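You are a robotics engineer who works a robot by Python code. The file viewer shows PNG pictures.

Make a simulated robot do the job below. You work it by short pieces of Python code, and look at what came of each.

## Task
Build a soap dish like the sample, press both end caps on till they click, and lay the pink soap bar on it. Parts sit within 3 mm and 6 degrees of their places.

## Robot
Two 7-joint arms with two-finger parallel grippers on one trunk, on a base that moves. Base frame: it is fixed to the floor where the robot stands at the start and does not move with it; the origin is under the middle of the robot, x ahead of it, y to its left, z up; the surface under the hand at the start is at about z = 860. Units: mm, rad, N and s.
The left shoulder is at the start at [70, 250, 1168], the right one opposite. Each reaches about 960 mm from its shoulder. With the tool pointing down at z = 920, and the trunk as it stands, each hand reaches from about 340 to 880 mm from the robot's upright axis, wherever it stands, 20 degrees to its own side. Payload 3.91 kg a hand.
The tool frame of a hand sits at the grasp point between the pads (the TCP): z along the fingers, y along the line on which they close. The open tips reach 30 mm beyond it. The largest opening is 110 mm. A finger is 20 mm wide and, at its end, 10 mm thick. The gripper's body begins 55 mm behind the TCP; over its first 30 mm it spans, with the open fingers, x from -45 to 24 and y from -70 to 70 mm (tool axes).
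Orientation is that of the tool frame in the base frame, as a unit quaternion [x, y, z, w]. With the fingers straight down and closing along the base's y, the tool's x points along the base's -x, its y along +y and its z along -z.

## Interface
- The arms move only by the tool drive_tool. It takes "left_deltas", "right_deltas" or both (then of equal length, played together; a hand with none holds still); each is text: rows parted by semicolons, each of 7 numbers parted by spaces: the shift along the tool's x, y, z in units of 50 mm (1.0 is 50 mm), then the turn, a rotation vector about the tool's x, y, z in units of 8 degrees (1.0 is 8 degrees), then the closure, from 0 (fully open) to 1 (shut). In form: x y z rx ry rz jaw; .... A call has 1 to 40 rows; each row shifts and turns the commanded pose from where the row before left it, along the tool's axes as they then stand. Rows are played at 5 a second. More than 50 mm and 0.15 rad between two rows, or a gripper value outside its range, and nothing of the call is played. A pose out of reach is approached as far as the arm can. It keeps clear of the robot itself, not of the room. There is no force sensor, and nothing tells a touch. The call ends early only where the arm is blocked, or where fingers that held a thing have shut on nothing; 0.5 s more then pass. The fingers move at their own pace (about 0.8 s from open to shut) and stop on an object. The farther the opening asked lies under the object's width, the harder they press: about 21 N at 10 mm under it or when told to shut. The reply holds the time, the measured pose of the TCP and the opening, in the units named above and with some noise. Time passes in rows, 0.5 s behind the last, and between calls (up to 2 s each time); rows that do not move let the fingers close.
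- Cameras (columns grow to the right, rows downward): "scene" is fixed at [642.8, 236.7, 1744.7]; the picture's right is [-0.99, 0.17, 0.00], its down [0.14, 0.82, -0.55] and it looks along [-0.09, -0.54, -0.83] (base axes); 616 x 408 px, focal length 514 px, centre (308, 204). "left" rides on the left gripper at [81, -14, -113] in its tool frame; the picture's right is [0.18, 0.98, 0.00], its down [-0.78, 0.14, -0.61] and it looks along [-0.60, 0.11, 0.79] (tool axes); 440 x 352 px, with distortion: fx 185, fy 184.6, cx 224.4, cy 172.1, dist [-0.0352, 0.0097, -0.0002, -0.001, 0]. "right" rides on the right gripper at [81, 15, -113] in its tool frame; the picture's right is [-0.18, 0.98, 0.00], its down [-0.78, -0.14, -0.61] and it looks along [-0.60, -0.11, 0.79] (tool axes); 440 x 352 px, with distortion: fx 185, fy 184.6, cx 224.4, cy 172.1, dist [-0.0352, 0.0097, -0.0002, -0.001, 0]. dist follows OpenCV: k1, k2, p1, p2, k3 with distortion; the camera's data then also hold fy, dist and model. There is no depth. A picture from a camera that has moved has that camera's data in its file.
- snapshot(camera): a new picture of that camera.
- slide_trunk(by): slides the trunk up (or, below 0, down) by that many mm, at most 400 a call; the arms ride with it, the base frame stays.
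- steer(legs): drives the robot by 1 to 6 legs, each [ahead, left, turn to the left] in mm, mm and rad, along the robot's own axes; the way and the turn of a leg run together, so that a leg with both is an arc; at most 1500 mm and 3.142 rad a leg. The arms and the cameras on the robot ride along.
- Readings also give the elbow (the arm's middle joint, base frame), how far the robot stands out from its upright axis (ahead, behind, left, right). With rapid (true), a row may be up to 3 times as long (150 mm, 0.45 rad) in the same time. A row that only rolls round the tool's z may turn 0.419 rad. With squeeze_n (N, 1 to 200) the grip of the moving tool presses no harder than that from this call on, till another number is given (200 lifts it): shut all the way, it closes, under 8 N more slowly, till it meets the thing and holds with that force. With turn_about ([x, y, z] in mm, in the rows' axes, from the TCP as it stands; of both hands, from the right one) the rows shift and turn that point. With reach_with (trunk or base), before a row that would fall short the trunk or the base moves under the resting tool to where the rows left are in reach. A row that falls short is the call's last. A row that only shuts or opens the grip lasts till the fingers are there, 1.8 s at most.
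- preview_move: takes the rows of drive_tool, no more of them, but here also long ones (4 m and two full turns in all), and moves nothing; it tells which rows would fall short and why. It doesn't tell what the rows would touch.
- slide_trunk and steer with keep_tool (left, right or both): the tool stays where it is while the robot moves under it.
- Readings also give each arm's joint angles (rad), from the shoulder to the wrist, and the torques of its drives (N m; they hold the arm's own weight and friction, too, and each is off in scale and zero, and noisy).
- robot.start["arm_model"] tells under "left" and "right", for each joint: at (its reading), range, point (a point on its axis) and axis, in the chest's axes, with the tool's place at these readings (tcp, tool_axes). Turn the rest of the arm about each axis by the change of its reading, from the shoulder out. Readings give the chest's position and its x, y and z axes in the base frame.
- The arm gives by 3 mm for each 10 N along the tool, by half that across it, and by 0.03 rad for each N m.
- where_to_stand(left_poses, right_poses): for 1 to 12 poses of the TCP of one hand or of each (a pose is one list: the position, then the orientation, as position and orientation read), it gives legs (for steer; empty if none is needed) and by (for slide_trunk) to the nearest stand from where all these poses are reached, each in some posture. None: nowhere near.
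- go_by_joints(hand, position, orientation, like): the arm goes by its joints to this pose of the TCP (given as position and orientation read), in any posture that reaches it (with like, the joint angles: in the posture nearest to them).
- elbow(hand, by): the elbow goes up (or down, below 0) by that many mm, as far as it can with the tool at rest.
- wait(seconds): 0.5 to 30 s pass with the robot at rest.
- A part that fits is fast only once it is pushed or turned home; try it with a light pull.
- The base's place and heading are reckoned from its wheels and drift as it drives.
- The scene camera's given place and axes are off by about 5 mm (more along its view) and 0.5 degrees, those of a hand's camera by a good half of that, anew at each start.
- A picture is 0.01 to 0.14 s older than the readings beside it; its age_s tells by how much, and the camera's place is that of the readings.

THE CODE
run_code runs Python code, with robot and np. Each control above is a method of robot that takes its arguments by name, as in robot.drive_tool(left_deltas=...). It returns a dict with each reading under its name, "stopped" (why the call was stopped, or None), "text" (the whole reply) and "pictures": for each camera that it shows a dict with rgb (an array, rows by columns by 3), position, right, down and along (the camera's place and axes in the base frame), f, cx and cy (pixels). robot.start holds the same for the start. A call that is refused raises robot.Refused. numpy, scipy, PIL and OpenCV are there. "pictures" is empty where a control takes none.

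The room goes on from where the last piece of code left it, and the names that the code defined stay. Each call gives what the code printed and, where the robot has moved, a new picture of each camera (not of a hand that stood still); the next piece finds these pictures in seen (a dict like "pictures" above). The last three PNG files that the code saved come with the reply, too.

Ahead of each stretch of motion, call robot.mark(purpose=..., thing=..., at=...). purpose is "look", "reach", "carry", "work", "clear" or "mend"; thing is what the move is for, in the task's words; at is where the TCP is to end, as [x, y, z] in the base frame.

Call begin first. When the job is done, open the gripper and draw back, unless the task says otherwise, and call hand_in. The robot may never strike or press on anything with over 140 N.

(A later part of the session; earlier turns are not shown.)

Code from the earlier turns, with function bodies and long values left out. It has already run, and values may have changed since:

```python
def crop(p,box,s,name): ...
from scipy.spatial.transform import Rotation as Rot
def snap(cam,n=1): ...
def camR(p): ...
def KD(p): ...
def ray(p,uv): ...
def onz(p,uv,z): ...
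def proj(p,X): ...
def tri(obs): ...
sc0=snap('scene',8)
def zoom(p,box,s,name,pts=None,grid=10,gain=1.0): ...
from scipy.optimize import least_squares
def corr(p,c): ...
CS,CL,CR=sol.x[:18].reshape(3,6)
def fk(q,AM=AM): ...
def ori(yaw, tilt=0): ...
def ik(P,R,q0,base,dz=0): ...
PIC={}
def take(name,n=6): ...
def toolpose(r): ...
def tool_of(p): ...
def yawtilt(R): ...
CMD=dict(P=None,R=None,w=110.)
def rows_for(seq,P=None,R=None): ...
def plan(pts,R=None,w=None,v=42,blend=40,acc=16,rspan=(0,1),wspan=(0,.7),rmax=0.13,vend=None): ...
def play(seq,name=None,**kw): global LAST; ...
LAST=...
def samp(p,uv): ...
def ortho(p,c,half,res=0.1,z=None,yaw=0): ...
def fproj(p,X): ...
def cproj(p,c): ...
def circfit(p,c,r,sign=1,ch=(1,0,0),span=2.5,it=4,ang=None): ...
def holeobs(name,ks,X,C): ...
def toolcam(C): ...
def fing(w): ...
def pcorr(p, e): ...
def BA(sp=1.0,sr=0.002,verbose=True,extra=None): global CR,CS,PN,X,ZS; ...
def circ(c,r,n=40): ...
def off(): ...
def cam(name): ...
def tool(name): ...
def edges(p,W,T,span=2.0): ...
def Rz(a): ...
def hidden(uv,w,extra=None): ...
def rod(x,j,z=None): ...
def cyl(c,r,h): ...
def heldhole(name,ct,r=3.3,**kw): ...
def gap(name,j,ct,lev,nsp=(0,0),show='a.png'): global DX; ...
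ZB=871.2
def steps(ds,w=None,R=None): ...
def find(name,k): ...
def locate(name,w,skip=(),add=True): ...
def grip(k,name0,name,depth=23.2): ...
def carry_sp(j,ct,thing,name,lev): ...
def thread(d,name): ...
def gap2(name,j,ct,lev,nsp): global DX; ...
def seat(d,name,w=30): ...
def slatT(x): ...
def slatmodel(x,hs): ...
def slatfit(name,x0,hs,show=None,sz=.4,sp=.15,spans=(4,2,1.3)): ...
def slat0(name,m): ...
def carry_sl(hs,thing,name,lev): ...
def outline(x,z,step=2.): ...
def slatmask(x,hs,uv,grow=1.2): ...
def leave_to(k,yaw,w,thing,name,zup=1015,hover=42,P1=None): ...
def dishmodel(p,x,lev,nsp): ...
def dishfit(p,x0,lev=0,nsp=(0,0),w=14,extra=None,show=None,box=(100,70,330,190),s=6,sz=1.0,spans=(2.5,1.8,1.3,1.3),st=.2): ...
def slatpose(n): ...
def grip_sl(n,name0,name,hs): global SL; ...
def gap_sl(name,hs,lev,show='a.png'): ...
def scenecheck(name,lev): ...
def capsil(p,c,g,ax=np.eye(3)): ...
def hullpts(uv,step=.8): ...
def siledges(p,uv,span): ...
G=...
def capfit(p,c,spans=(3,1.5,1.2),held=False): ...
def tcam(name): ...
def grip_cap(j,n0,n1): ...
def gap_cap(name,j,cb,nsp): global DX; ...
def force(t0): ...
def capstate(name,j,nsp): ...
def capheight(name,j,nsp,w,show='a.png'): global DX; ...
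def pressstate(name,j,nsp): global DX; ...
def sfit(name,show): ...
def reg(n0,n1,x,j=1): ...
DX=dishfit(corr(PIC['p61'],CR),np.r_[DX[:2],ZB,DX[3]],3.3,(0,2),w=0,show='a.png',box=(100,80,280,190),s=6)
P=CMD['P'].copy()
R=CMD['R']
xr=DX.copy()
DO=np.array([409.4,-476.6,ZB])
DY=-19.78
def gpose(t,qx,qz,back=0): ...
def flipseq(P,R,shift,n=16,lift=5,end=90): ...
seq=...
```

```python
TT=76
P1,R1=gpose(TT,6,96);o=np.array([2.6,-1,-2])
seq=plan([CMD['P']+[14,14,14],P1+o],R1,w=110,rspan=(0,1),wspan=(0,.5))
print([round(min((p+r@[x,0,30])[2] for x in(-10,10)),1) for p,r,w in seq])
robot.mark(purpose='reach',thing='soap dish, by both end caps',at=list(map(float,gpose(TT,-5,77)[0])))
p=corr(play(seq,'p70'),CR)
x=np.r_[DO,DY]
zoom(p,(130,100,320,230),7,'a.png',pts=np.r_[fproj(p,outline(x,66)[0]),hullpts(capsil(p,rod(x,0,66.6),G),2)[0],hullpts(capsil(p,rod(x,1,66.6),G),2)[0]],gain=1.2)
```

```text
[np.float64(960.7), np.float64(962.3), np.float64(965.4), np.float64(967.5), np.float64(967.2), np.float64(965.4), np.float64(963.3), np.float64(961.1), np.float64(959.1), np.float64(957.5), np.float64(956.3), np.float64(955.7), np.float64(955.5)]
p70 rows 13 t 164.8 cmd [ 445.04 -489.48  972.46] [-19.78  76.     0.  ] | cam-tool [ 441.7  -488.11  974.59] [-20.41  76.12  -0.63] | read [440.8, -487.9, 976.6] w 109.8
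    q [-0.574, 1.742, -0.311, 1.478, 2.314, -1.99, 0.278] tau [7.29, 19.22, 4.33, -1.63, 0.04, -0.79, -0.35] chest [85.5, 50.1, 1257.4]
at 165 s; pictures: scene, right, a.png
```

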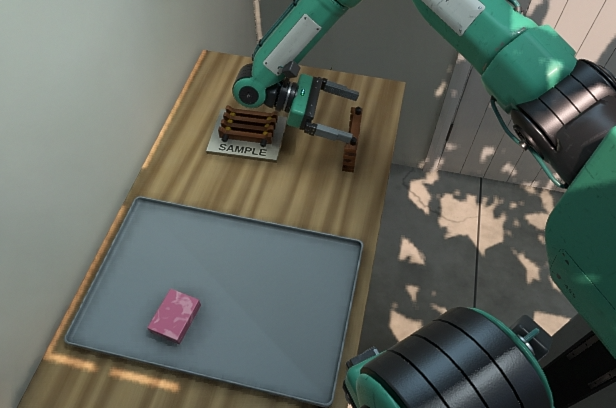

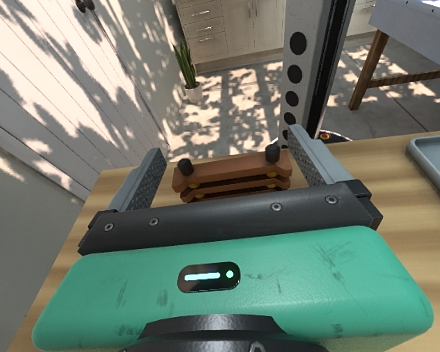

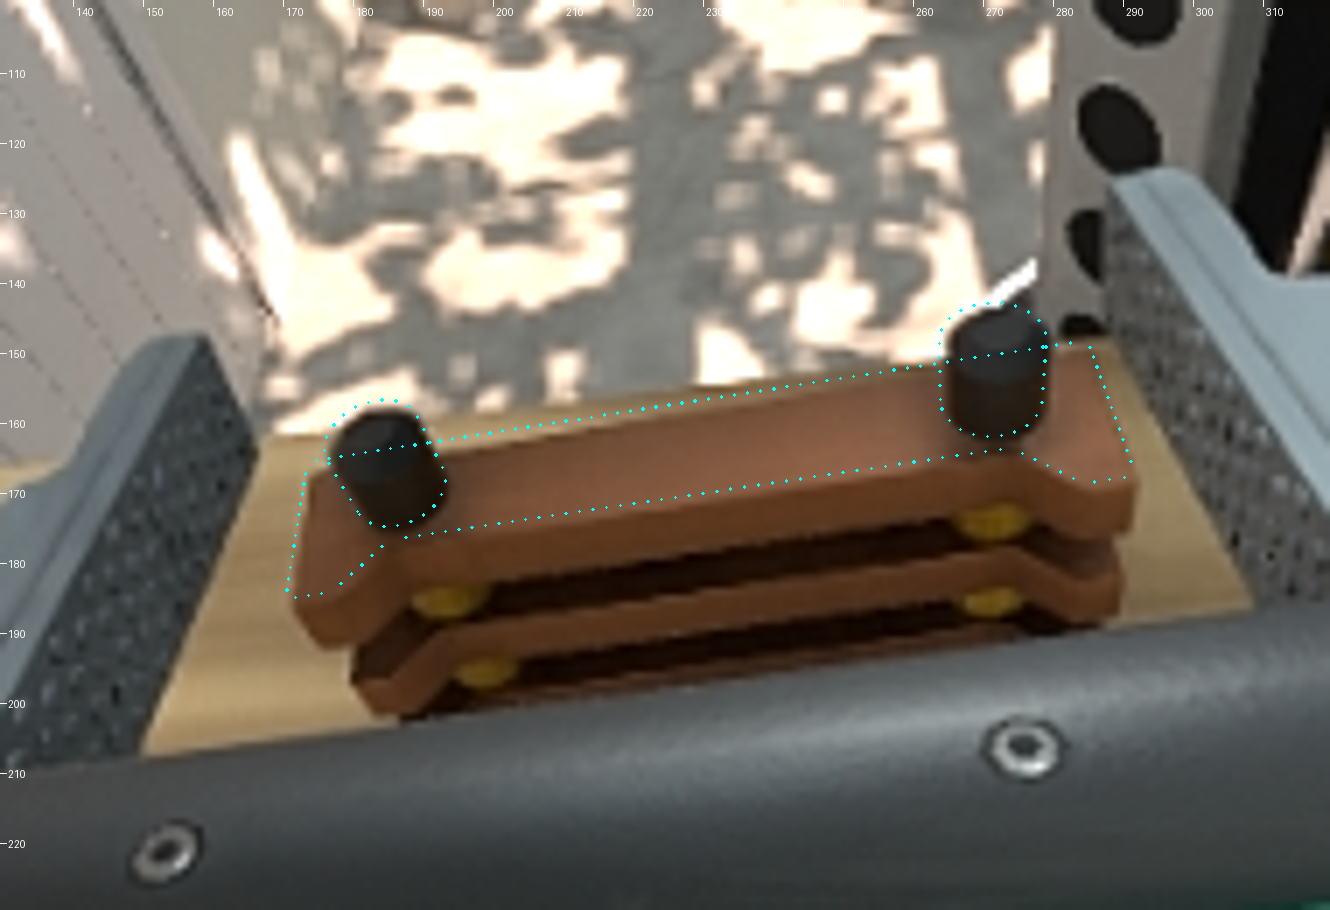

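```python
def posefit(name,o0,R0_,w,sp=(2,2,.6),sr=(.1,.1,.3),spans=(3,2,1.3),show='a.png',box=(130,100,320,215)):
    p=corr(PIC[name],CR);z0=np.zeros(4)
    def pose(e): return o0+R0_@[0,0,72]+e[:3]-R0_@Rot.from_rotvec(np.radians(e[3:])).as_matrix()@[0,0,72],R0_@Rot.from_rotvec(np.radians(e[3:])).as_matrix()
    c=R0_.T@(p['position']-o0);Ws=[];Ts=[]
    for z in(66,54,44,32,22,10,0,-12):
        W,T,K=outline(z0,z,1.5)
        k=np.ones(len(K),bool) if (z==66 and c[2]>70) else ((K==4)&(np.abs(W[:,1])<32))|(K==2)|(K==6)
        if z==66: k&=~((K==0)&(np.abs(np.abs(W[:,1])-46)<13))
        if z<40 and c[2]>120: k[:]=False
        Ws.append(W[k]);Ts.append(T[k])
    W0=np.vstack(Ws);T0=np.vstack(Ts);e=np.zeros(6)
    sil=lambda e,y:capsil(p,pose(e)[0]+pose(e)[1]@[0,y,66.6],G,pose(e)[1])
    for span in spans:
        o,R=pose(e);W=W0@R.T+o;E,n,pk=edges(p,W,T0@R.T,span);ok=(pk>6)&~hidden(fproj(p,W),w)
        Cs=[siledges(p,sil(e,y),span) for y in(-44,44)];oks=[(k>8)&~hidden(E_,w)&(c[2]>90) for E_,n_,k in Cs]
        def f(e):
            o,R=pose(e)
            return np.concatenate([((fproj(p,W0@R.T+o)-E)*n).sum(1)[ok]]+[((sil(e,y)@n_.T).max(0)-(E_*n_).sum(1))[k] for y,(E_,n_,_),k in zip((-44,44),Cs,oks)]+[e[:3]/sp,e[3:]/sr])
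        so=least_squares(f,e,loss='soft_l1',f_scale=.4);e=so.x
    o,R=pose(e);P,Rt=tool_of(PIC[name])
    print('pose',o,'e',e,'res',so.fun.std().round(2),'tilt',Rot.from_matrix(R).as_euler('ZXY',degrees=True))
    print('tip corners in dish frame',[(R.T@(P+Rt@[x,y,30]-o)).round(1) for y in(-w/2,w/2) for x in(-10,10)])
    if show: zoom(p,box,7,show,pts=np.r_[fproj(p,W0@R.T+o)[ok],hullpts(sil(e,-44),2)[0],hullpts(sil(e,44),2)[0]],gain=1.2)
    return o,R
o,Rd=posefit('p70',DO,Rz(DY),110)
P,R=tool_of(PIC['p70']);Q=P+R@[0,0,30];dq=o+Rd@[-4.8,0,78.6]-Q;print(dq)
play(plan([CMD['P']+dq],acc=5),'p71')
o,Rd=posefit('p71',DO,Rz(DY),110)
zoom(snap('scene',8),(220,60,390,180),7,'b.png',gain=1.4)
```

```text
pose [ 410.62 -476.35  870.56] e [ 1.2   0.24 -0.64  0.01 -0.01  0.18] res 0.32 tilt [-19.6    0.01  -0.01]
tip corners in dish frame [array([  6.3, -55.6,  87.3]), array([  1.5, -55.5, 106.7]), array([ 6.7, 54.4, 87. ]), array([  1.9,  54.5, 106.4])]
[ -8.21   3.52 -18.24]
p71 rows 4 t 166.0 cmd [ 436.83 -485.97  954.22] [-19.78  76.     0.  ] | cam-tool [ 432.86 -482.75  954.68] [-20.48  76.11  -0.55] | read [432.2, -484.4, 956.7] w 109.8
    q [-0.75, 1.778, -0.23, 1.48, 2.349, -1.909, 0.232] tau [7.45, 16.45, 3.32, -1.29, 0.17, -0.93, -0.32] chest [84.8, 50.8, 1256.8]
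pose [ 410.29 -474.46  870.38] e [ 0.87  2.13 -0.82  0.02 -0.01  0.11] res 0.37 tilt [-19.67   0.02  -0.01]
tip corners in dish frame [array([ -2.9, -55.1,  67.5]), array([ -7.7, -55. ,  87. ]), array([-2.4, 54.9, 67.3]), array([-7.2, 55. , 86.7])]
at 166 s; pictures: scene, right, a.png, b.png
```

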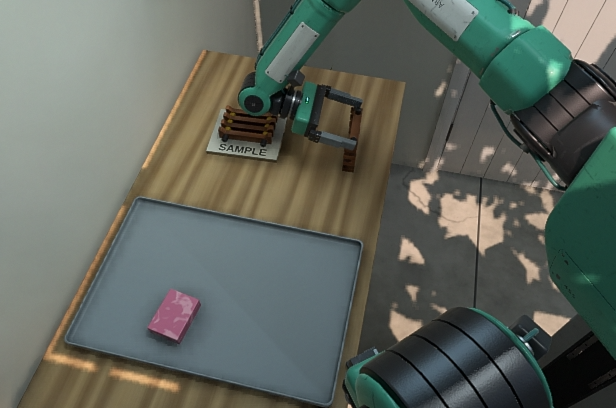

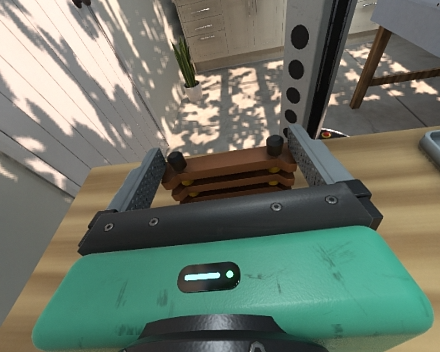

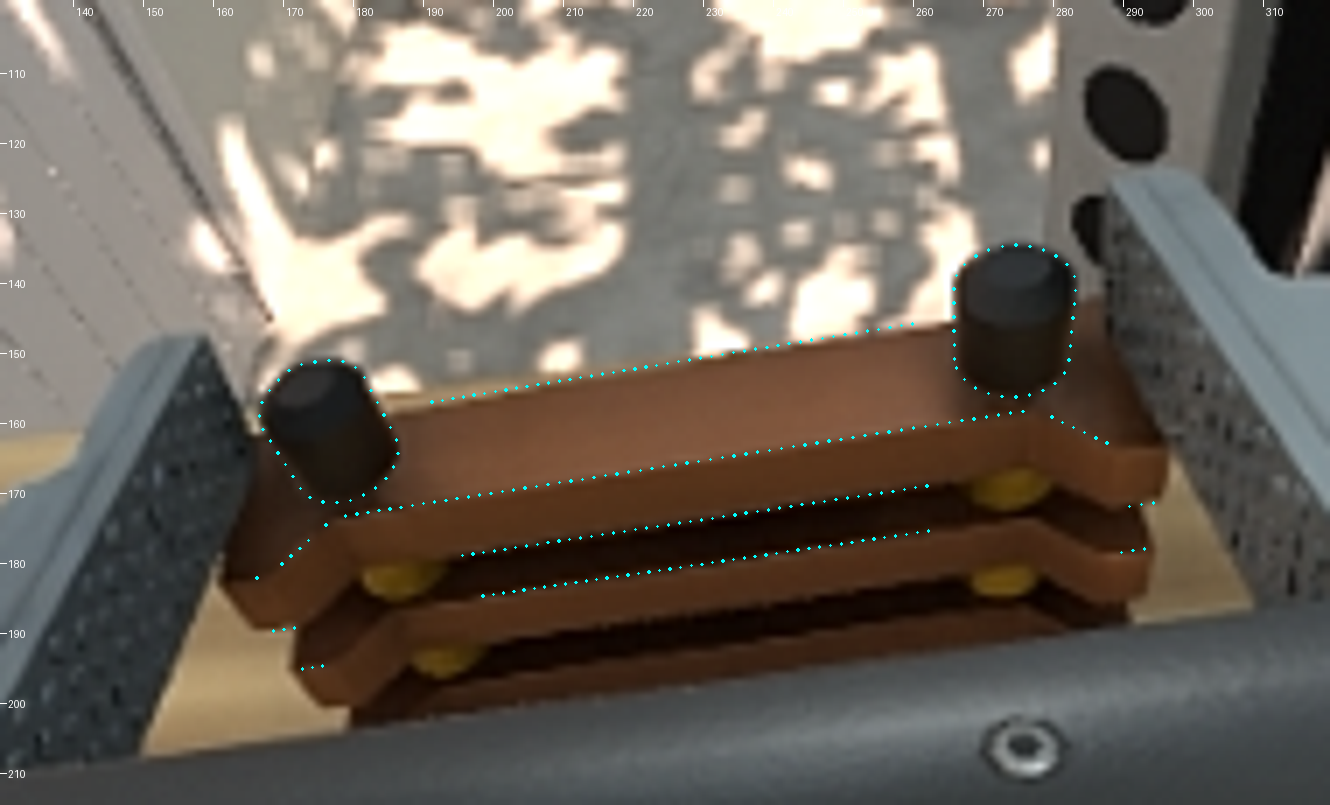

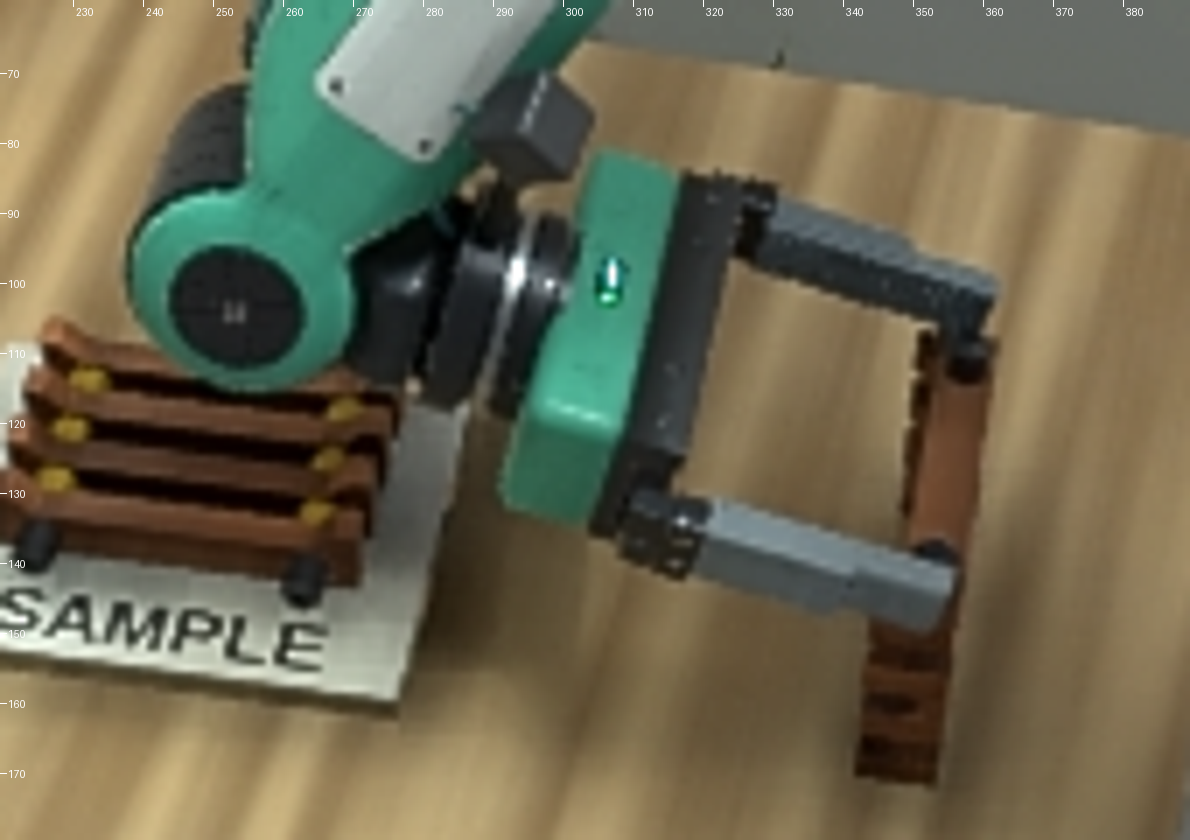

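```python
robot.mark(purpose='work',thing='both end caps (pull test)',at=[433,-484,963])
PG,RG=CMD['P'].copy(),CMD['R'].copy()
play([(PG,RG,85),(PG,RG,85),(PG+[0,0,3],RG,85),(PG+[0,0,6.5],RG,85),(PG+[0,0,9],RG,85)],'p72')
P,R=tool_of(PIC['p72']);P0,R0t=tool_of(PIC['p71']);REL=(R0t.T@(o-P0),R0t.T@Rd)
o2,Rd2=posefit('p72',P+R@REL[0],R@REL[1],102,sp=(2,2,3),sr=(.3,1.5,.3))
print(R.T@(o2-P),REL[0])
zoom(snap('scene',8),(300,70,390,180),9,'b.png',gain=1.4)
```

```text
p72 rows 5 t 172.1 cmd [ 436.83 -485.97  963.22] [-19.78  76.     0.  ] | cam-tool [ 431.77 -483.41  964.64] [-19.93  76.24  -0.02] | read [433.2, -484.2, 965.3] w 101.0
    q [-0.702, 1.801, -0.286, 1.492, 2.367, -1.908, 0.223] tau [6.87, 16.92, 3.49, -1.49, 0.05, -1.21, -0.3] chest [84.6, 50.8, 1256.9]
pose [ 409.44 -475.02  879.59] e [-0.23  0.05 -0.8   0.03 -0.49  0.03] res 0.28 tilt [-19.6    0.17  -0.38]
tip corners in dish frame [array([ -2.7, -51.1,  68.4]), array([ -7.4, -51. ,  87.8]), array([-2.2, 50.9, 68.1]), array([-6.8, 51. , 87.5])]
[-76.94   0.3   43.4 ] [-76.07   0.29  43.58]
at 173 s; pictures: scene, right, a.png, b.png
```

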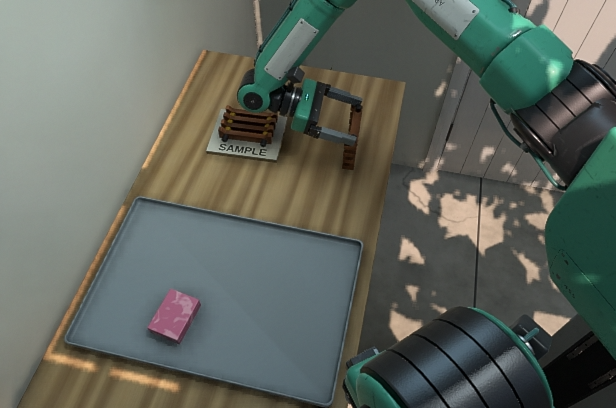

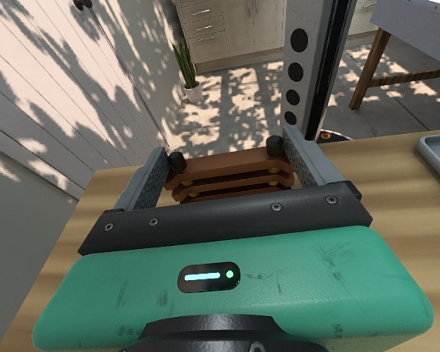

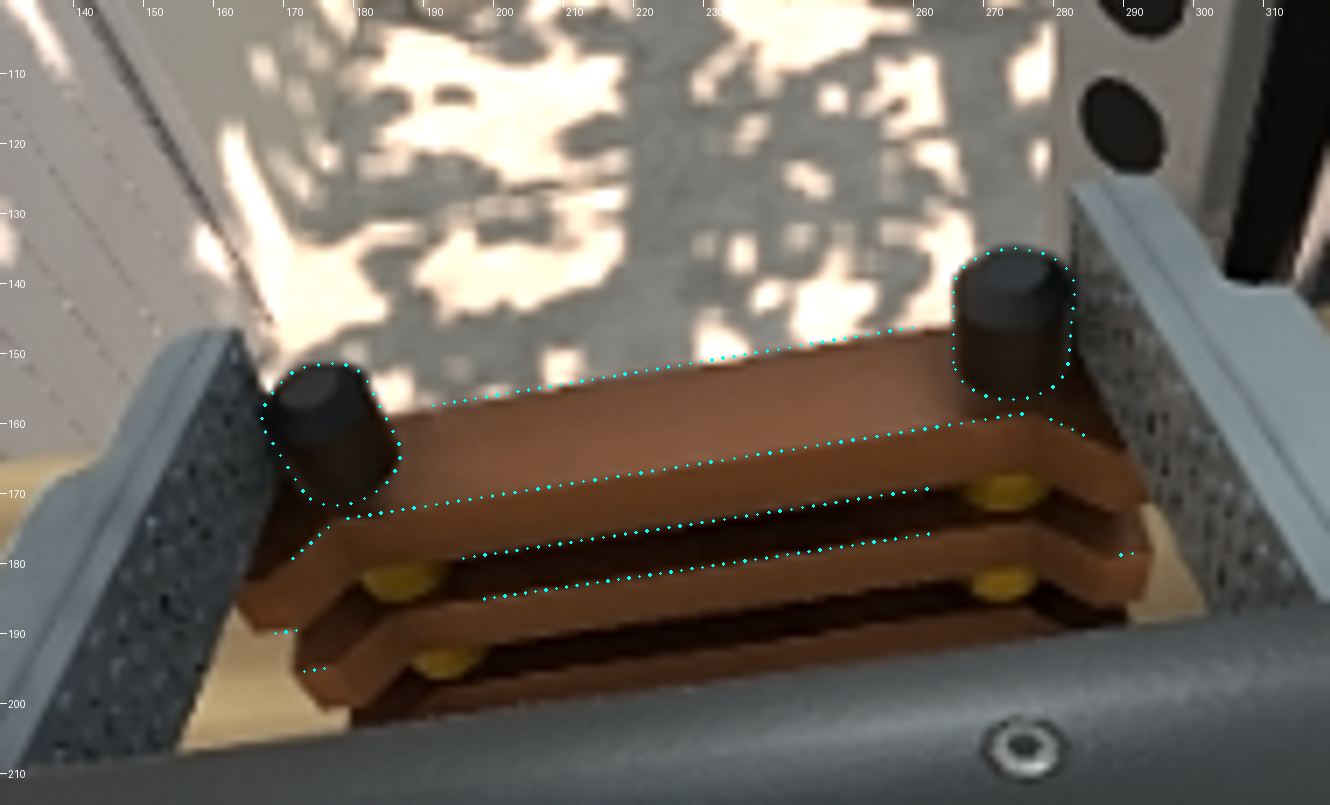

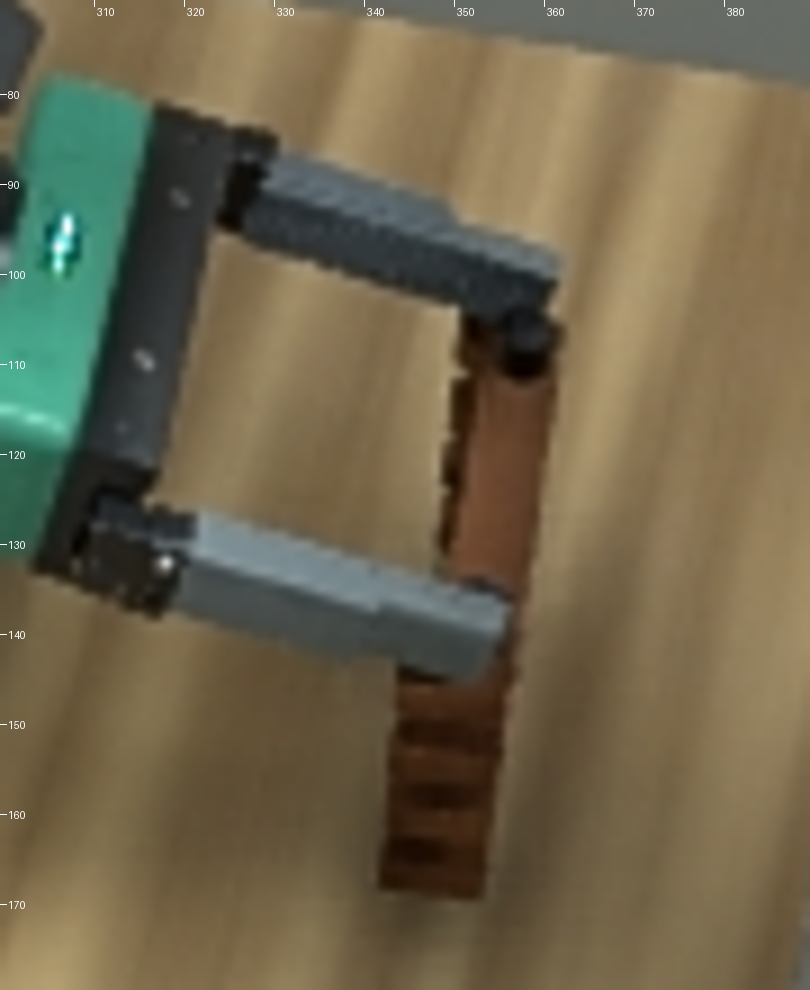

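```python
RELo=np.array([-76.5,.3,43.5]);SH=60
def flippose(ang,s,lift):
    E=DO+Rz(DY)@[-9,0,-12];M=Rot.from_rotvec(-Rz(DY)[:,1]*np.radians(ang)).as_matrix()
    Pa=DO-RG@RELo;o0=PG-Pa;o1=np.array([o0[0],o0[1],-1.3]);a=ang/90
    return E+M@(Pa-E)+Rz(DY)@[SH*s,0,0]+[0,0,lift]+o0*(1-a)+o1*a,M@RG,85
print(flippose(0,0,9)[0]-CMD['P'],PG-(DO-RG@RELo))
n=15;k=np.arange(n);sp=np.minimum(np.minimum(k+1,n-k),3);A=84*np.cumsum(sp)/sp.sum()
sm=lambda s:s*s*(3-2*s)
seq=[flippose(a,sm(min((i+1)/9,1)),9*np.clip((62-a)/40,0,1)) for i,a in enumerate(A)]
t=robot.preview_move(right_deltas=rows_for(seq))['text'];print(t);assert t.startswith('every')
robot.mark(purpose='carry',thing='soap dish',at=list(map(float,flippose(90,1,0)[0])))
play(seq,'p73')
P,R=tool_of(PIC['p73'])
o2,Rd2=posefit('p73',P+R@RELo,R@REL[1],102,sp=(2,2,2),sr=(.3,2,.3))
print([ (o2+Rd2@[-9,y,z]).round(1) for z in(-12,66) for y in(-60,60)],[(P+R@[10,y,30]).round(1) for y in(-55,55)])
zoom(snap('scene',8),(290,90,400,190),9,'b.png',gain=1.4)
```

```text
[0. 0. 0.] [ 5.23 -1.06 -1.73]
every row is in reach
p73 rows 15 t 178.8 cmd [ 375.19 -463.8   900.51] [-19.78  -8.    -0.  ] | cam-tool [ 370.68 -461.21  903.22] [-19.92  -8.05  -0.26] | read [370.2, -462.8, 903.7] w 101.0
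    q [-0.646, 2.281, -1.098, 2.309, 2.246, 0.445, 0.234] tau [5.94, 12.83, -3.66, 0.82, -0.08, 0.24, -0.15] chest [84.6, 50.6, 1256.5]
pose [ 448.75 -488.62  868.62] e [ 1.15  0.49 -2.06 -0.11  0.13 -0.08] res 0.46 tilt [-19.89  -0.46 -84.04]
tip corners in dish frame [array([ -1.1, -52. ,  68.9]), array([ -5.9, -51.9,  88.4]), array([-0.7, 50. , 68.9]), array([-5.5, 50.1, 88.3])]
[array([ 438.6, -548.9,  858.9]), array([ 479.5, -436. ,  857.9]), array([ 365.7, -522.4,  867. ]), array([ 406.5, -409.6,  866. ])] [array([ 346.5, -511.1,  872.4]), array([ 384. , -407.7,  871.9])]
at 179 s; pictures: scene, right, a.png, b.png
```

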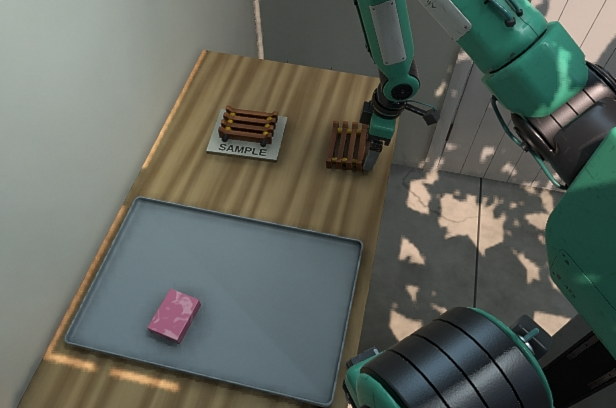

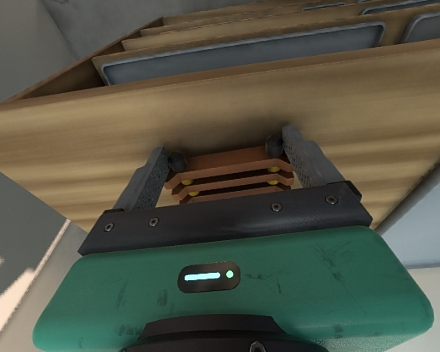

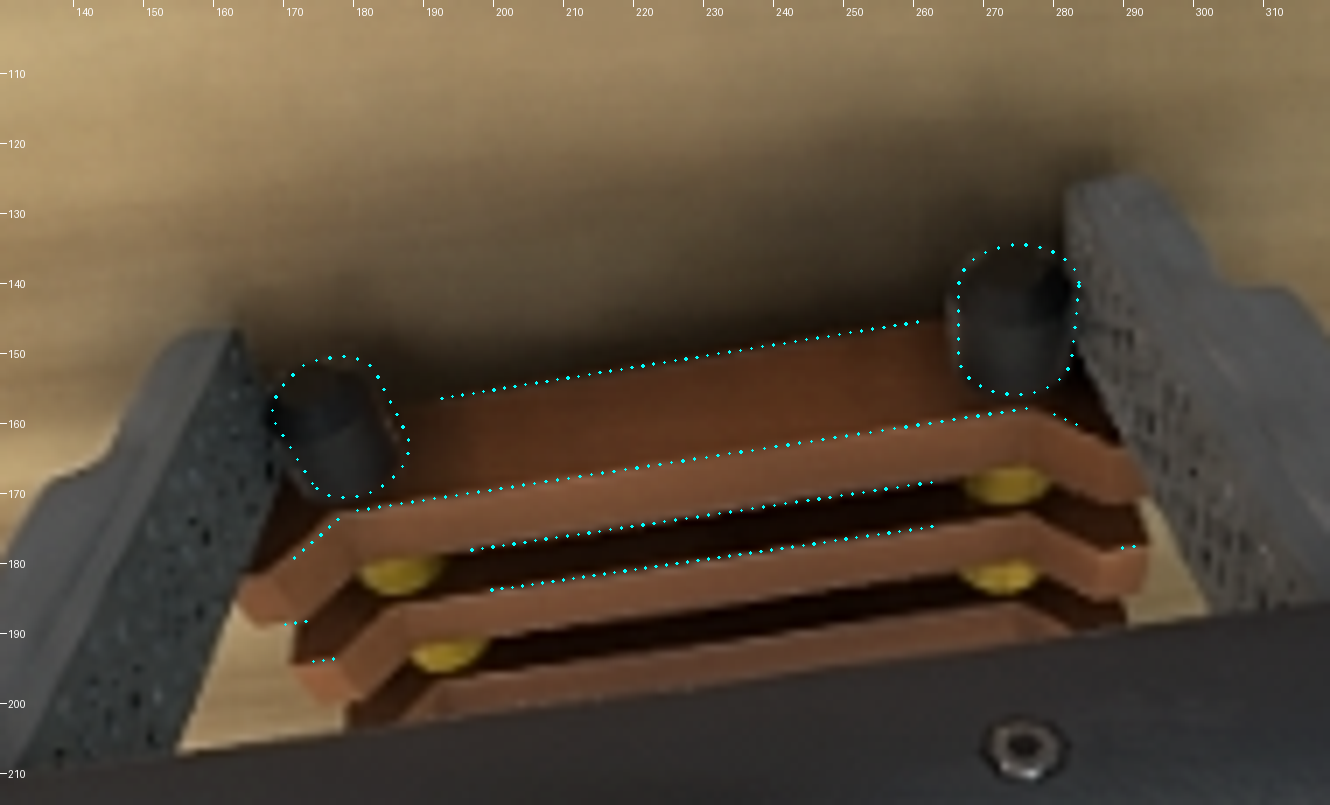

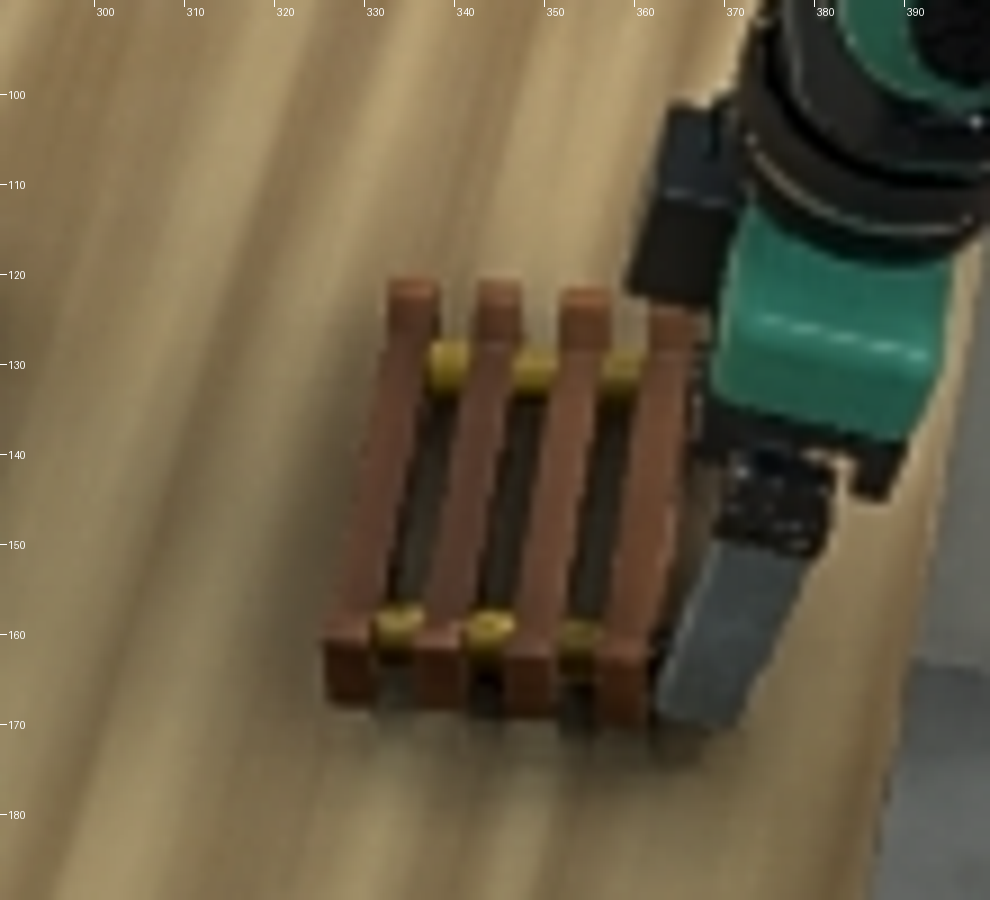

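```python
seq=[flippose(87,1,-.4),flippose(89.2,1,-.7),flippose(90,1,-.9)];seq.append((seq[-1][0],seq[-1][1],110))
play(seq,'p74')
P,R=tool_of(PIC['p74'])
DO2=np.array([448.3,-489.5,868.3]);RD2=Rz(DY)@Rot.from_euler('y',-90,degrees=True).as_matrix()
DO2,RD2=posefit('p74',DO2,RD2,110)
zoom(PIC['p62'],(25,0,205,115),6,'b.png')
sc=corr(sc0,CS)
for a,b in [((170.3,288),(82.5,104.3)),((198.5,299.5),(35,3.5)),((146.8,327.2),(183,100.5))]: print(tri([(sc,a),(cam('p62'),b)]))
zoom(snap('scene',8),(290,90,400,190),9,'c.png',gain=1.4)
```

```text
p74 rows 4 t 182.4 cmd [ 371.47 -462.46  889.7 ] [-19.78 -14.     0.  ] | cam-tool [ 367.16 -461.83  891.41] [-19.87 -14.04  -0.32] | read [368.5, -462.8, 892.7] w 110.0
    q [-0.712, 2.231, -1.08, 2.325, 2.334, 0.628, 0.127] tau [4.56, 13.47, -2.67, 1.87, 0.03, 0.09, -0.23] chest [84.7, 50.6, 1256.4]
pose [ 447.18 -490.54  867.69] e [-1.13 -1.06 -0.63  0.01 -0.02  0.12] res 0.47 tilt [-19.77  -0.12 -90.02]
tip corners in dish frame [array([ -2.8, -55.2,  68.2]), array([ -7.6, -55.2,  87.6]), array([-3.1, 54.8, 67.9]), array([-8. , 54.8, 87.3])]
(array([ 817.95, -192.73,  888.12]), [array([-0.28, -0.29]), array([ 0.11, -0.95])])
(array([ 768.22, -161.43,  887.08]), [array([-0.06, -0.18]), array([ 0.34, -0.47])])
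(array([ 861.91, -128.36,  878.88]), [array([ 0.13, -0.29]), array([ 0.65, -0.08])])
at 182 s; pictures: scene, right, a.png, b.png, c.png
```

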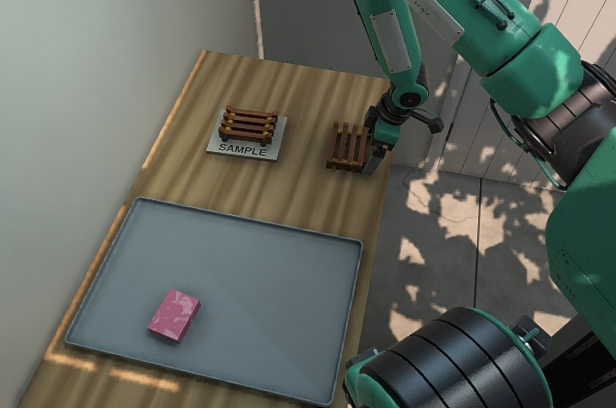

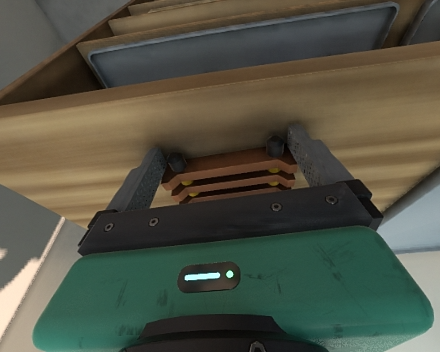

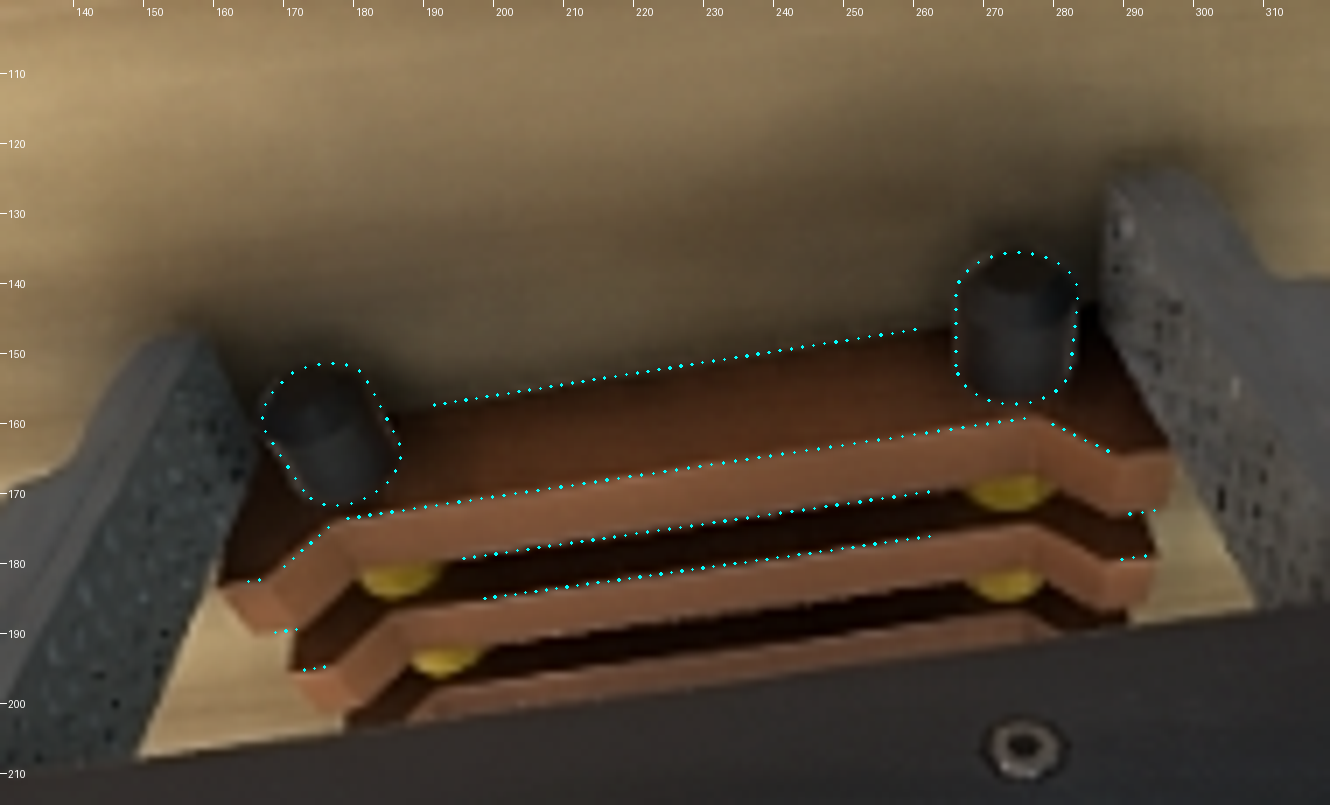

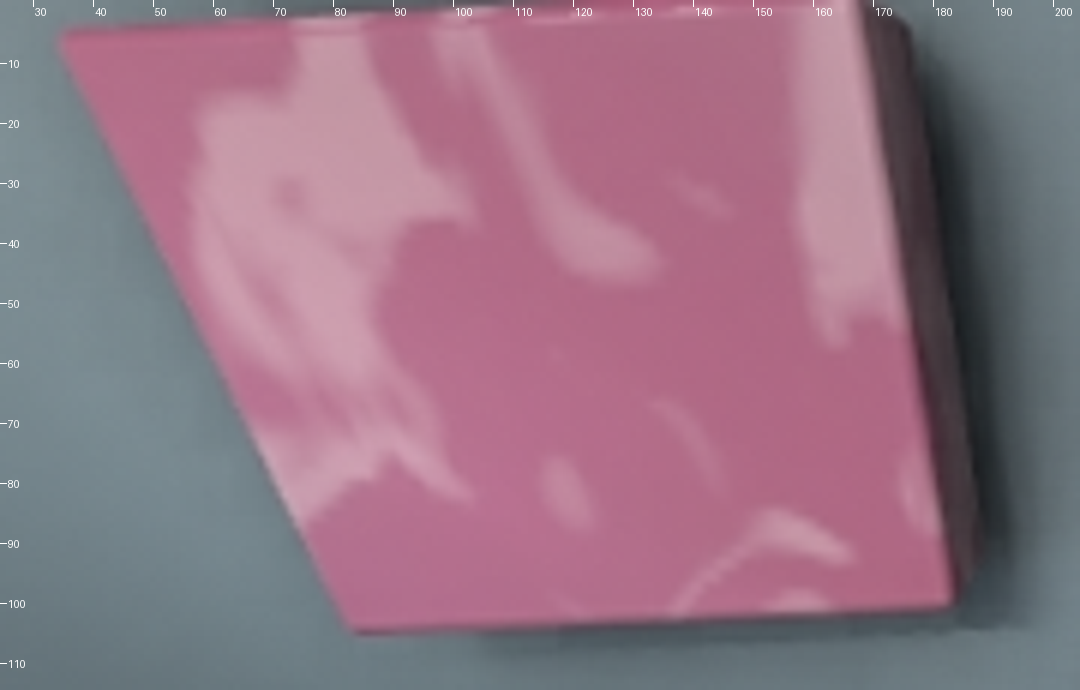

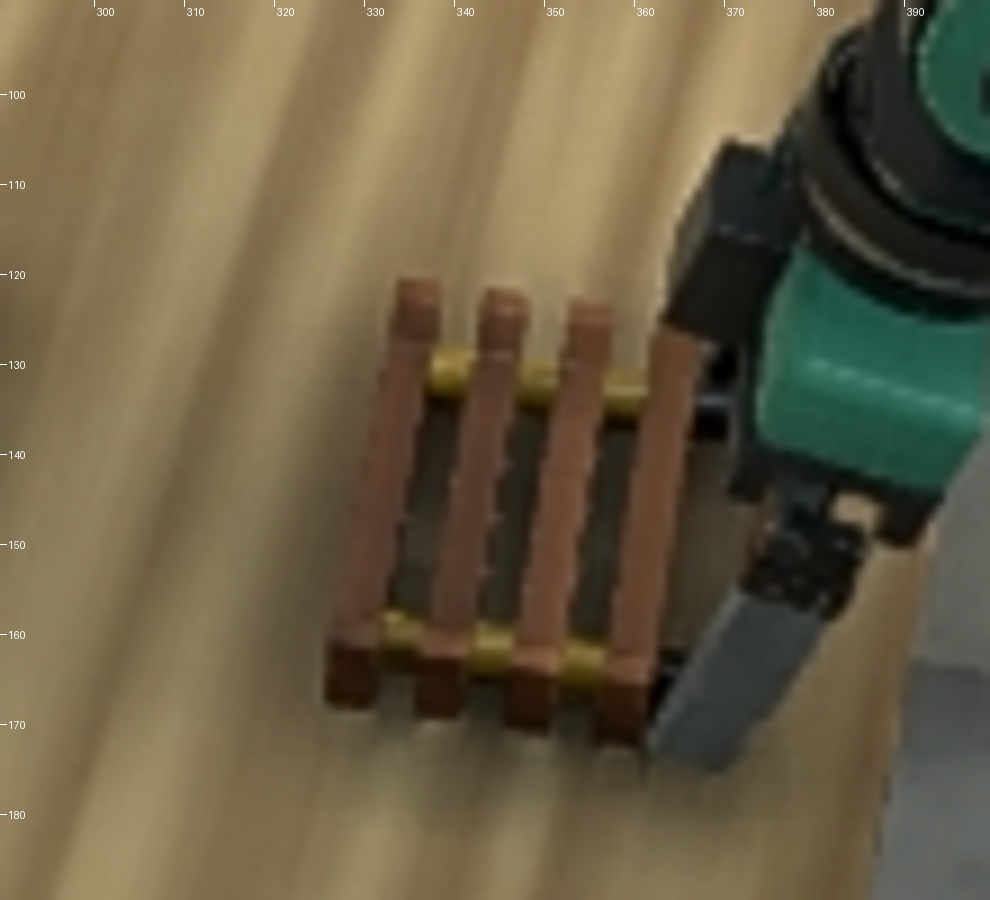

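```python
C=onz(cam('p62'),[(83,105),(34.2,4.8),(183,100)],888);print(C,np.linalg.norm(C[1]-C[0]),np.linalg.norm(C[2]-C[0]))
print(onz(sc,[(170.3,288),(198.5,299.5),(177,339.3),(146.8,327.2)],888))
SC=(C[1]+C[2])/2;SY=np.degrees(np.arctan2(*(C[2]-C[0])[1::-1]));print(SC,SY)
P=CMD['P'].copy();o=np.array([2.3,-.3,-1])
seq=plan([P-CMD['R'][:,2]*100,np.r_[SC[:2],1000]+o,SC+[0,0,52]+o],ori(SY),w=84,blend=40,rspan=(.09,.9),wspan=(.4,.41))
print(len(seq),robot.preview_move(right_deltas=rows_for(seq+[(SC+[0,0,12]+o,ori(SY),84)]))['text'])
```

```text
[[ 818.85 -193.78  888.  ]
 [ 768.68 -162.29  888.  ]
 [ 860.21 -125.4   888.  ]] 59.23511381768541 79.91002572797018
[[ 817.48 -192.13  888.  ]
 [ 768.01 -160.62  888.  ]
 [ 808.65  -93.07  888.  ]
 [ 859.85 -124.01  888.  ]]
[ 814.44 -143.85  888.  ] 58.83294682264193
19 right hand would fall short: row 8, 9, 10, 11, 12 (row 8: joint 2, 5 at its end (1 is at the shoulder); short by 32.0 mm and 0.07 rad; another posture of the arm reaches the last pose; with reach_with the robot looks for a place from which the rows are in reach)
at 182 s; pictures: scene
```

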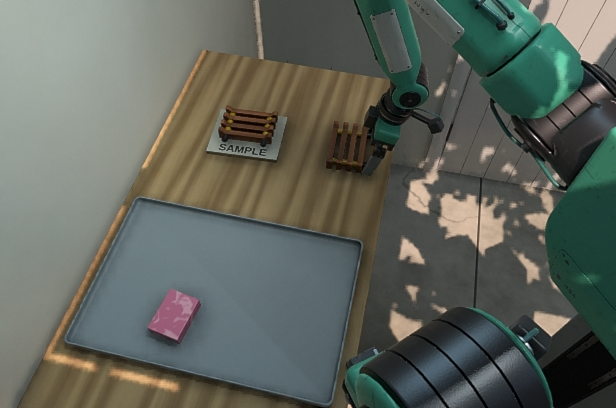

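```python
P=CMD['P'].copy();U=P-CMD['R'][:,2]*100
for via,rs in [([480,-480,1010],(.09,.9)),([430,-330,1010],(.09,.9)),([450,-250,1010],(.09,.9)),([520,-480,1000],(.09,.4)),([480,-300,1080],(.09,.9)),([420,-330,1010],(.09,.45))]:
    seq=plan([U,via,np.r_[SC[:2],1000]+o,SC+[0,0,52]+o],ori(SY),w=84,blend=40,rspan=rs,wspan=(.4,.41))
    print(via,rs,len(seq),robot.preview_move(right_deltas=rows_for((seq+[(SC+[0,0,12]+o,ori(SY),84)])[:40]))['text'][:130])
base=(82,50,14.8);qn=np.array(LAST['right_joint angles'])
qa,e,_=ik(U,CMD['R'],qn,base,89);qb,e2,_=ik(np.r_[SC[:2],1000],ori(SY),np.array([1.1,.75,-1.05,1.45,1.2,-1.7,-.2]),base,89);print(qa,e,qb,e2)
for s in np.linspace(0,1,11):
    p_,r_,pts=fk(qa+(qb-qa)*s);T=lambda v:Rz(14.8)@v+[85,51,1257]
    print(T(p_),Rz(14.8)@r_[:,2],'elbow',T(pts[3]))
```

```text
[480, -480, 1010] (0.09, 0.9) 20 every row is in reach
[430, -330, 1010] (0.09, 0.9) 20 right hand would fall short: row 5, 6, 7 (row 5: joint 2, 4 at its end (1 is at the shoulder); short by 38.0 mm and 0.087 rad; ano
[450, -250, 1010] (0.09, 0.9) 20 right hand would fall short: row 4, 5, 6, 7, 8 (row 4: joint 4 at its end (1 is at the shoulder); short by 7.0 mm and 0.017 rad; a
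[520, -480, 1000] (0.09, 0.4) 37 every row is in reach
[480, -300, 1080] (0.09, 0.9) 20 right hand would fall short: row 5, 6, 7, 8, 9 (row 5: joint 2, 4 at its end (1 is at the shoulder); short by 35.0 mm and 0.087 ra
[420, -330, 1010] (0.09, 0.45) 33 right hand would fall short: row 7, 8, 9, 10 (row 7: joint 2, 4 at its end (1 is at the shoulder); short by 13.0 mm and 0.07 rad; 
[-0.25  2.43 -1.42  2.46  2.15  0.39  0.14] 0.030236380813855167 [ 1.36  0.89 -1.43  1.44  1.45 -1.53 -0.23] 0.0024361952998081748
[ 348.1  -455.28  987.12] [ 0.23 -0.08 -0.97] elbow [ 354.72 -420.29 1538.15]
[ 360.67 -446.65  944.78] [ 0.2   0.06 -0.98] elbow [ 316.91 -472.68 1500.98]
[ 383.09 -430.89  904.02] [ 0.16  0.18 -0.97] elbow [ 291.16 -514.2  1450.51]
[ 416.04 -408.78  867.76] [ 0.11  0.28 -0.95] elbow [ 280.55 -543.22 1391.87]
[ 459.51 -381.09  839.23] [ 0.06  0.34 -0.94] elbow [ 286.51 -558.73 1331.  ]
[ 512.59 -348.63  821.87] [ 0.    0.36 -0.93] elbow [ 308.68 -560.42 1274.04]
[ 573.3  -312.2   819.07] [-0.04  0.35 -0.94] elbow [ 344.9  -548.68 1226.75]
[ 638.53 -272.66  833.87] [-0.07  0.3  -0.95] elbow [ 391.48 -524.53 1193.95]
[ 703.99 -230.95  868.57] [-0.07  0.22 -0.97] elbow [ 443.49 -489.55 1179.01]
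[ 764.4  -188.02  924.25] [-0.05  0.12 -0.99] elbow [ 495.33 -445.7  1183.54]
[ 813.83 -144.84 1000.4 ] [ 0.  0. -1.] elbow [ 541.22 -395.23 1207.23]
at 182 s; pictures: scene
```

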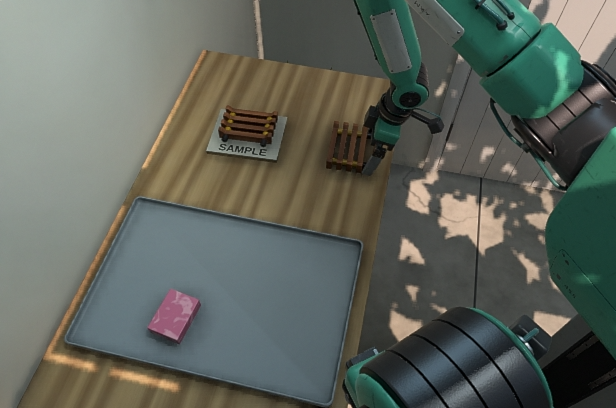

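```python
sv=dict(CMD)
s1=plan([P-CMD['R'][:,2]*85,[440,-475,990]],ori(-10,-5),blend=35,rspan=(.25,1))
CMD['P'],CMD['R']=s1[-1][0],s1[-1][1]
s2=plan([[505,-470,1005],np.r_[SC[:2],1000]+o,SC+[0,0,52]+o],ori(SY),w=84,blend=40,rspan=(0,.9),wspan=(.3,.31))
CMD.update(sv)
t=robot.preview_move(right_deltas=rows_for(s1+s2+[(SC+[0,0,12]+o,ori(SY),84)]))['text'];print(t);assert t.startswith('every')
robot.mark(purpose='clear',thing='soap dish',at=[440,-475,990])
p=corr(play(s1,'p75'),CR)
pts=[]
for z in(66,54,44,32,22,10,0,-12):
    W,T,K=outline(np.zeros(4),z,3);pts.append(fproj(p,W[(K>1)&(K<7)]@RD2.T+DO2))
pts+=[hullpts(capsil(p,DO2+RD2@[0,y,66.6],G,RD2),2)[0] for y in(-44,44)]
pts=np.vstack(pts);lo=pts.min(0).astype(int)-12;hi=pts.max(0).astype(int)+12
zoom(p,(lo[0],max(lo[1],0),hi[0],hi[1]),8,'a.png',pts=pts,gain=1.3)
zoom(snap('scene',8),(200,90,400,190),7,'b.png',gain=1.4)
print(robot.preview_move(right_deltas=rows_for(s2+[(SC+[0,0,12]+o,ori(SY),84)]))['text'])
```

```text
right hand would fall short: row 24 (row 24: joint 1, 2 at its end (1 is at the shoulder); short by 41.0 mm and 0.0 rad; another posture of the arm reaches the last pose; with reach_with the robot looks for a place from which the rows are in reach)
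Traceback (most recent call last):
  File "code79", line 7, in <module>
    t=robot.preview_move(right_deltas=rows_for(s1+s2+[(SC+[0,0,12]+o,ori(SY),84)]))['text'];print(t);assert t.startswith('every')
                                                                                                            ~~~~~~~~~~~~^^^^^^^^^
AssertionError
at 182 s; pictures: scene
```

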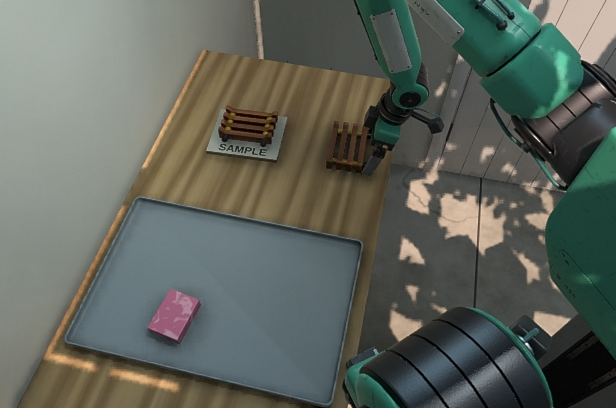

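```python
robot.mark(purpose='clear',thing='soap dish',at=[440,-475,990])
p=corr(play(s1,'p75'),CR)
pts=[]
for z in(66,54,44,32,22,10,0,-12):
    W,T,K=outline(np.zeros(4),z,3);pts.append(fproj(p,W[(K>1)&(K<7)]@RD2.T+DO2))
pts+=[hullpts(capsil(p,DO2+RD2@[0,y,66.6],G,RD2),2)[0] for y in(-44,44)]
pts=np.vstack(pts);lo=pts.min(0).astype(int)-12;hi=pts.max(0).astype(int)+12
zoom(p,(lo[0],max(lo[1],0),hi[0],hi[1]),8,'a.png',pts=pts,gain=1.3)
zoom(snap('scene',8),(200,90,400,190),7,'b.png',gain=1.4)
for via in [None,[505,-470,1005],[480,-380,1010],[500,-330,1000],[500,-330,1060],[560,-440,1010]]:
    s2=plan(([via] if via else [])+[np.r_[SC[:2],995]+o,SC+[0,0,52]+o],ori(SY),w=84,blend=40,rspan=(0,.9),wspan=(.3,.31))
    print(via,len(s2),robot.preview_move(right_deltas=rows_for(s2+[(SC+[0,0,z]+o,ori(SY),84) for z in(32,12,-10,-40)]))['text'][:130])
```

```text
p75 rows 7 t 185.0 cmd [ 440. -475.  990.] [-10.  -5.   0.] | cam-tool [ 436.27 -471.9   991.45] [-10.15  -5.    -0.19] | read [436.1, -473.4, 992.8] w 110.0
    q [-0.513, 2.559, -1.112, 2.253, 1.283, 0.302, 1.147] tau [8.2, 13.01, -2.79, -1.71, 0.0, 0.01, -0.28] chest [84.7, 50.6, 1257.7]
None 16 right hand would fall short: row 16, 17, 18, 19, 20 (row 16: joint 1, 2 at its end (1 is at the shoulder); short by 4.0 mm and 0.0
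[505, -470, 1005] 16 right hand would fall short: row 16, 17, 18, 19, 20 (row 16: joint 1, 2 at its end (1 is at the shoulder); short by 4.0 mm and 0.0
[480, -380, 1010] 16 right hand would fall short: row 5, 19, 20 (row 5: joint 2, 7 at its end (1 is at the shoulder); short by 41.0 mm and 0.105 rad; a
[500, -330, 1000] 16 right hand would fall short: row 4, 5, 18, 19, 20 (row 4: joint 2, 7 at its end (1 is at the shoulder); short by 9.0 mm and 0.017 
[500, -330, 1060] 17 right hand would fall short: row 4, 5, 18, 19, 20, 21 (row 4: joint 2, 7 at its end (1 is at the shoulder); short by 22.0 mm and 0
[560, -440, 1010] 16 right hand would fall short: row 16, 17, 18, 19, 20 (row 16: joint 1, 2 at its end (1 is at the shoulder); short by 4.0 mm and 0.0
at 185 s; pictures: scene, right, a.png, b.png
```

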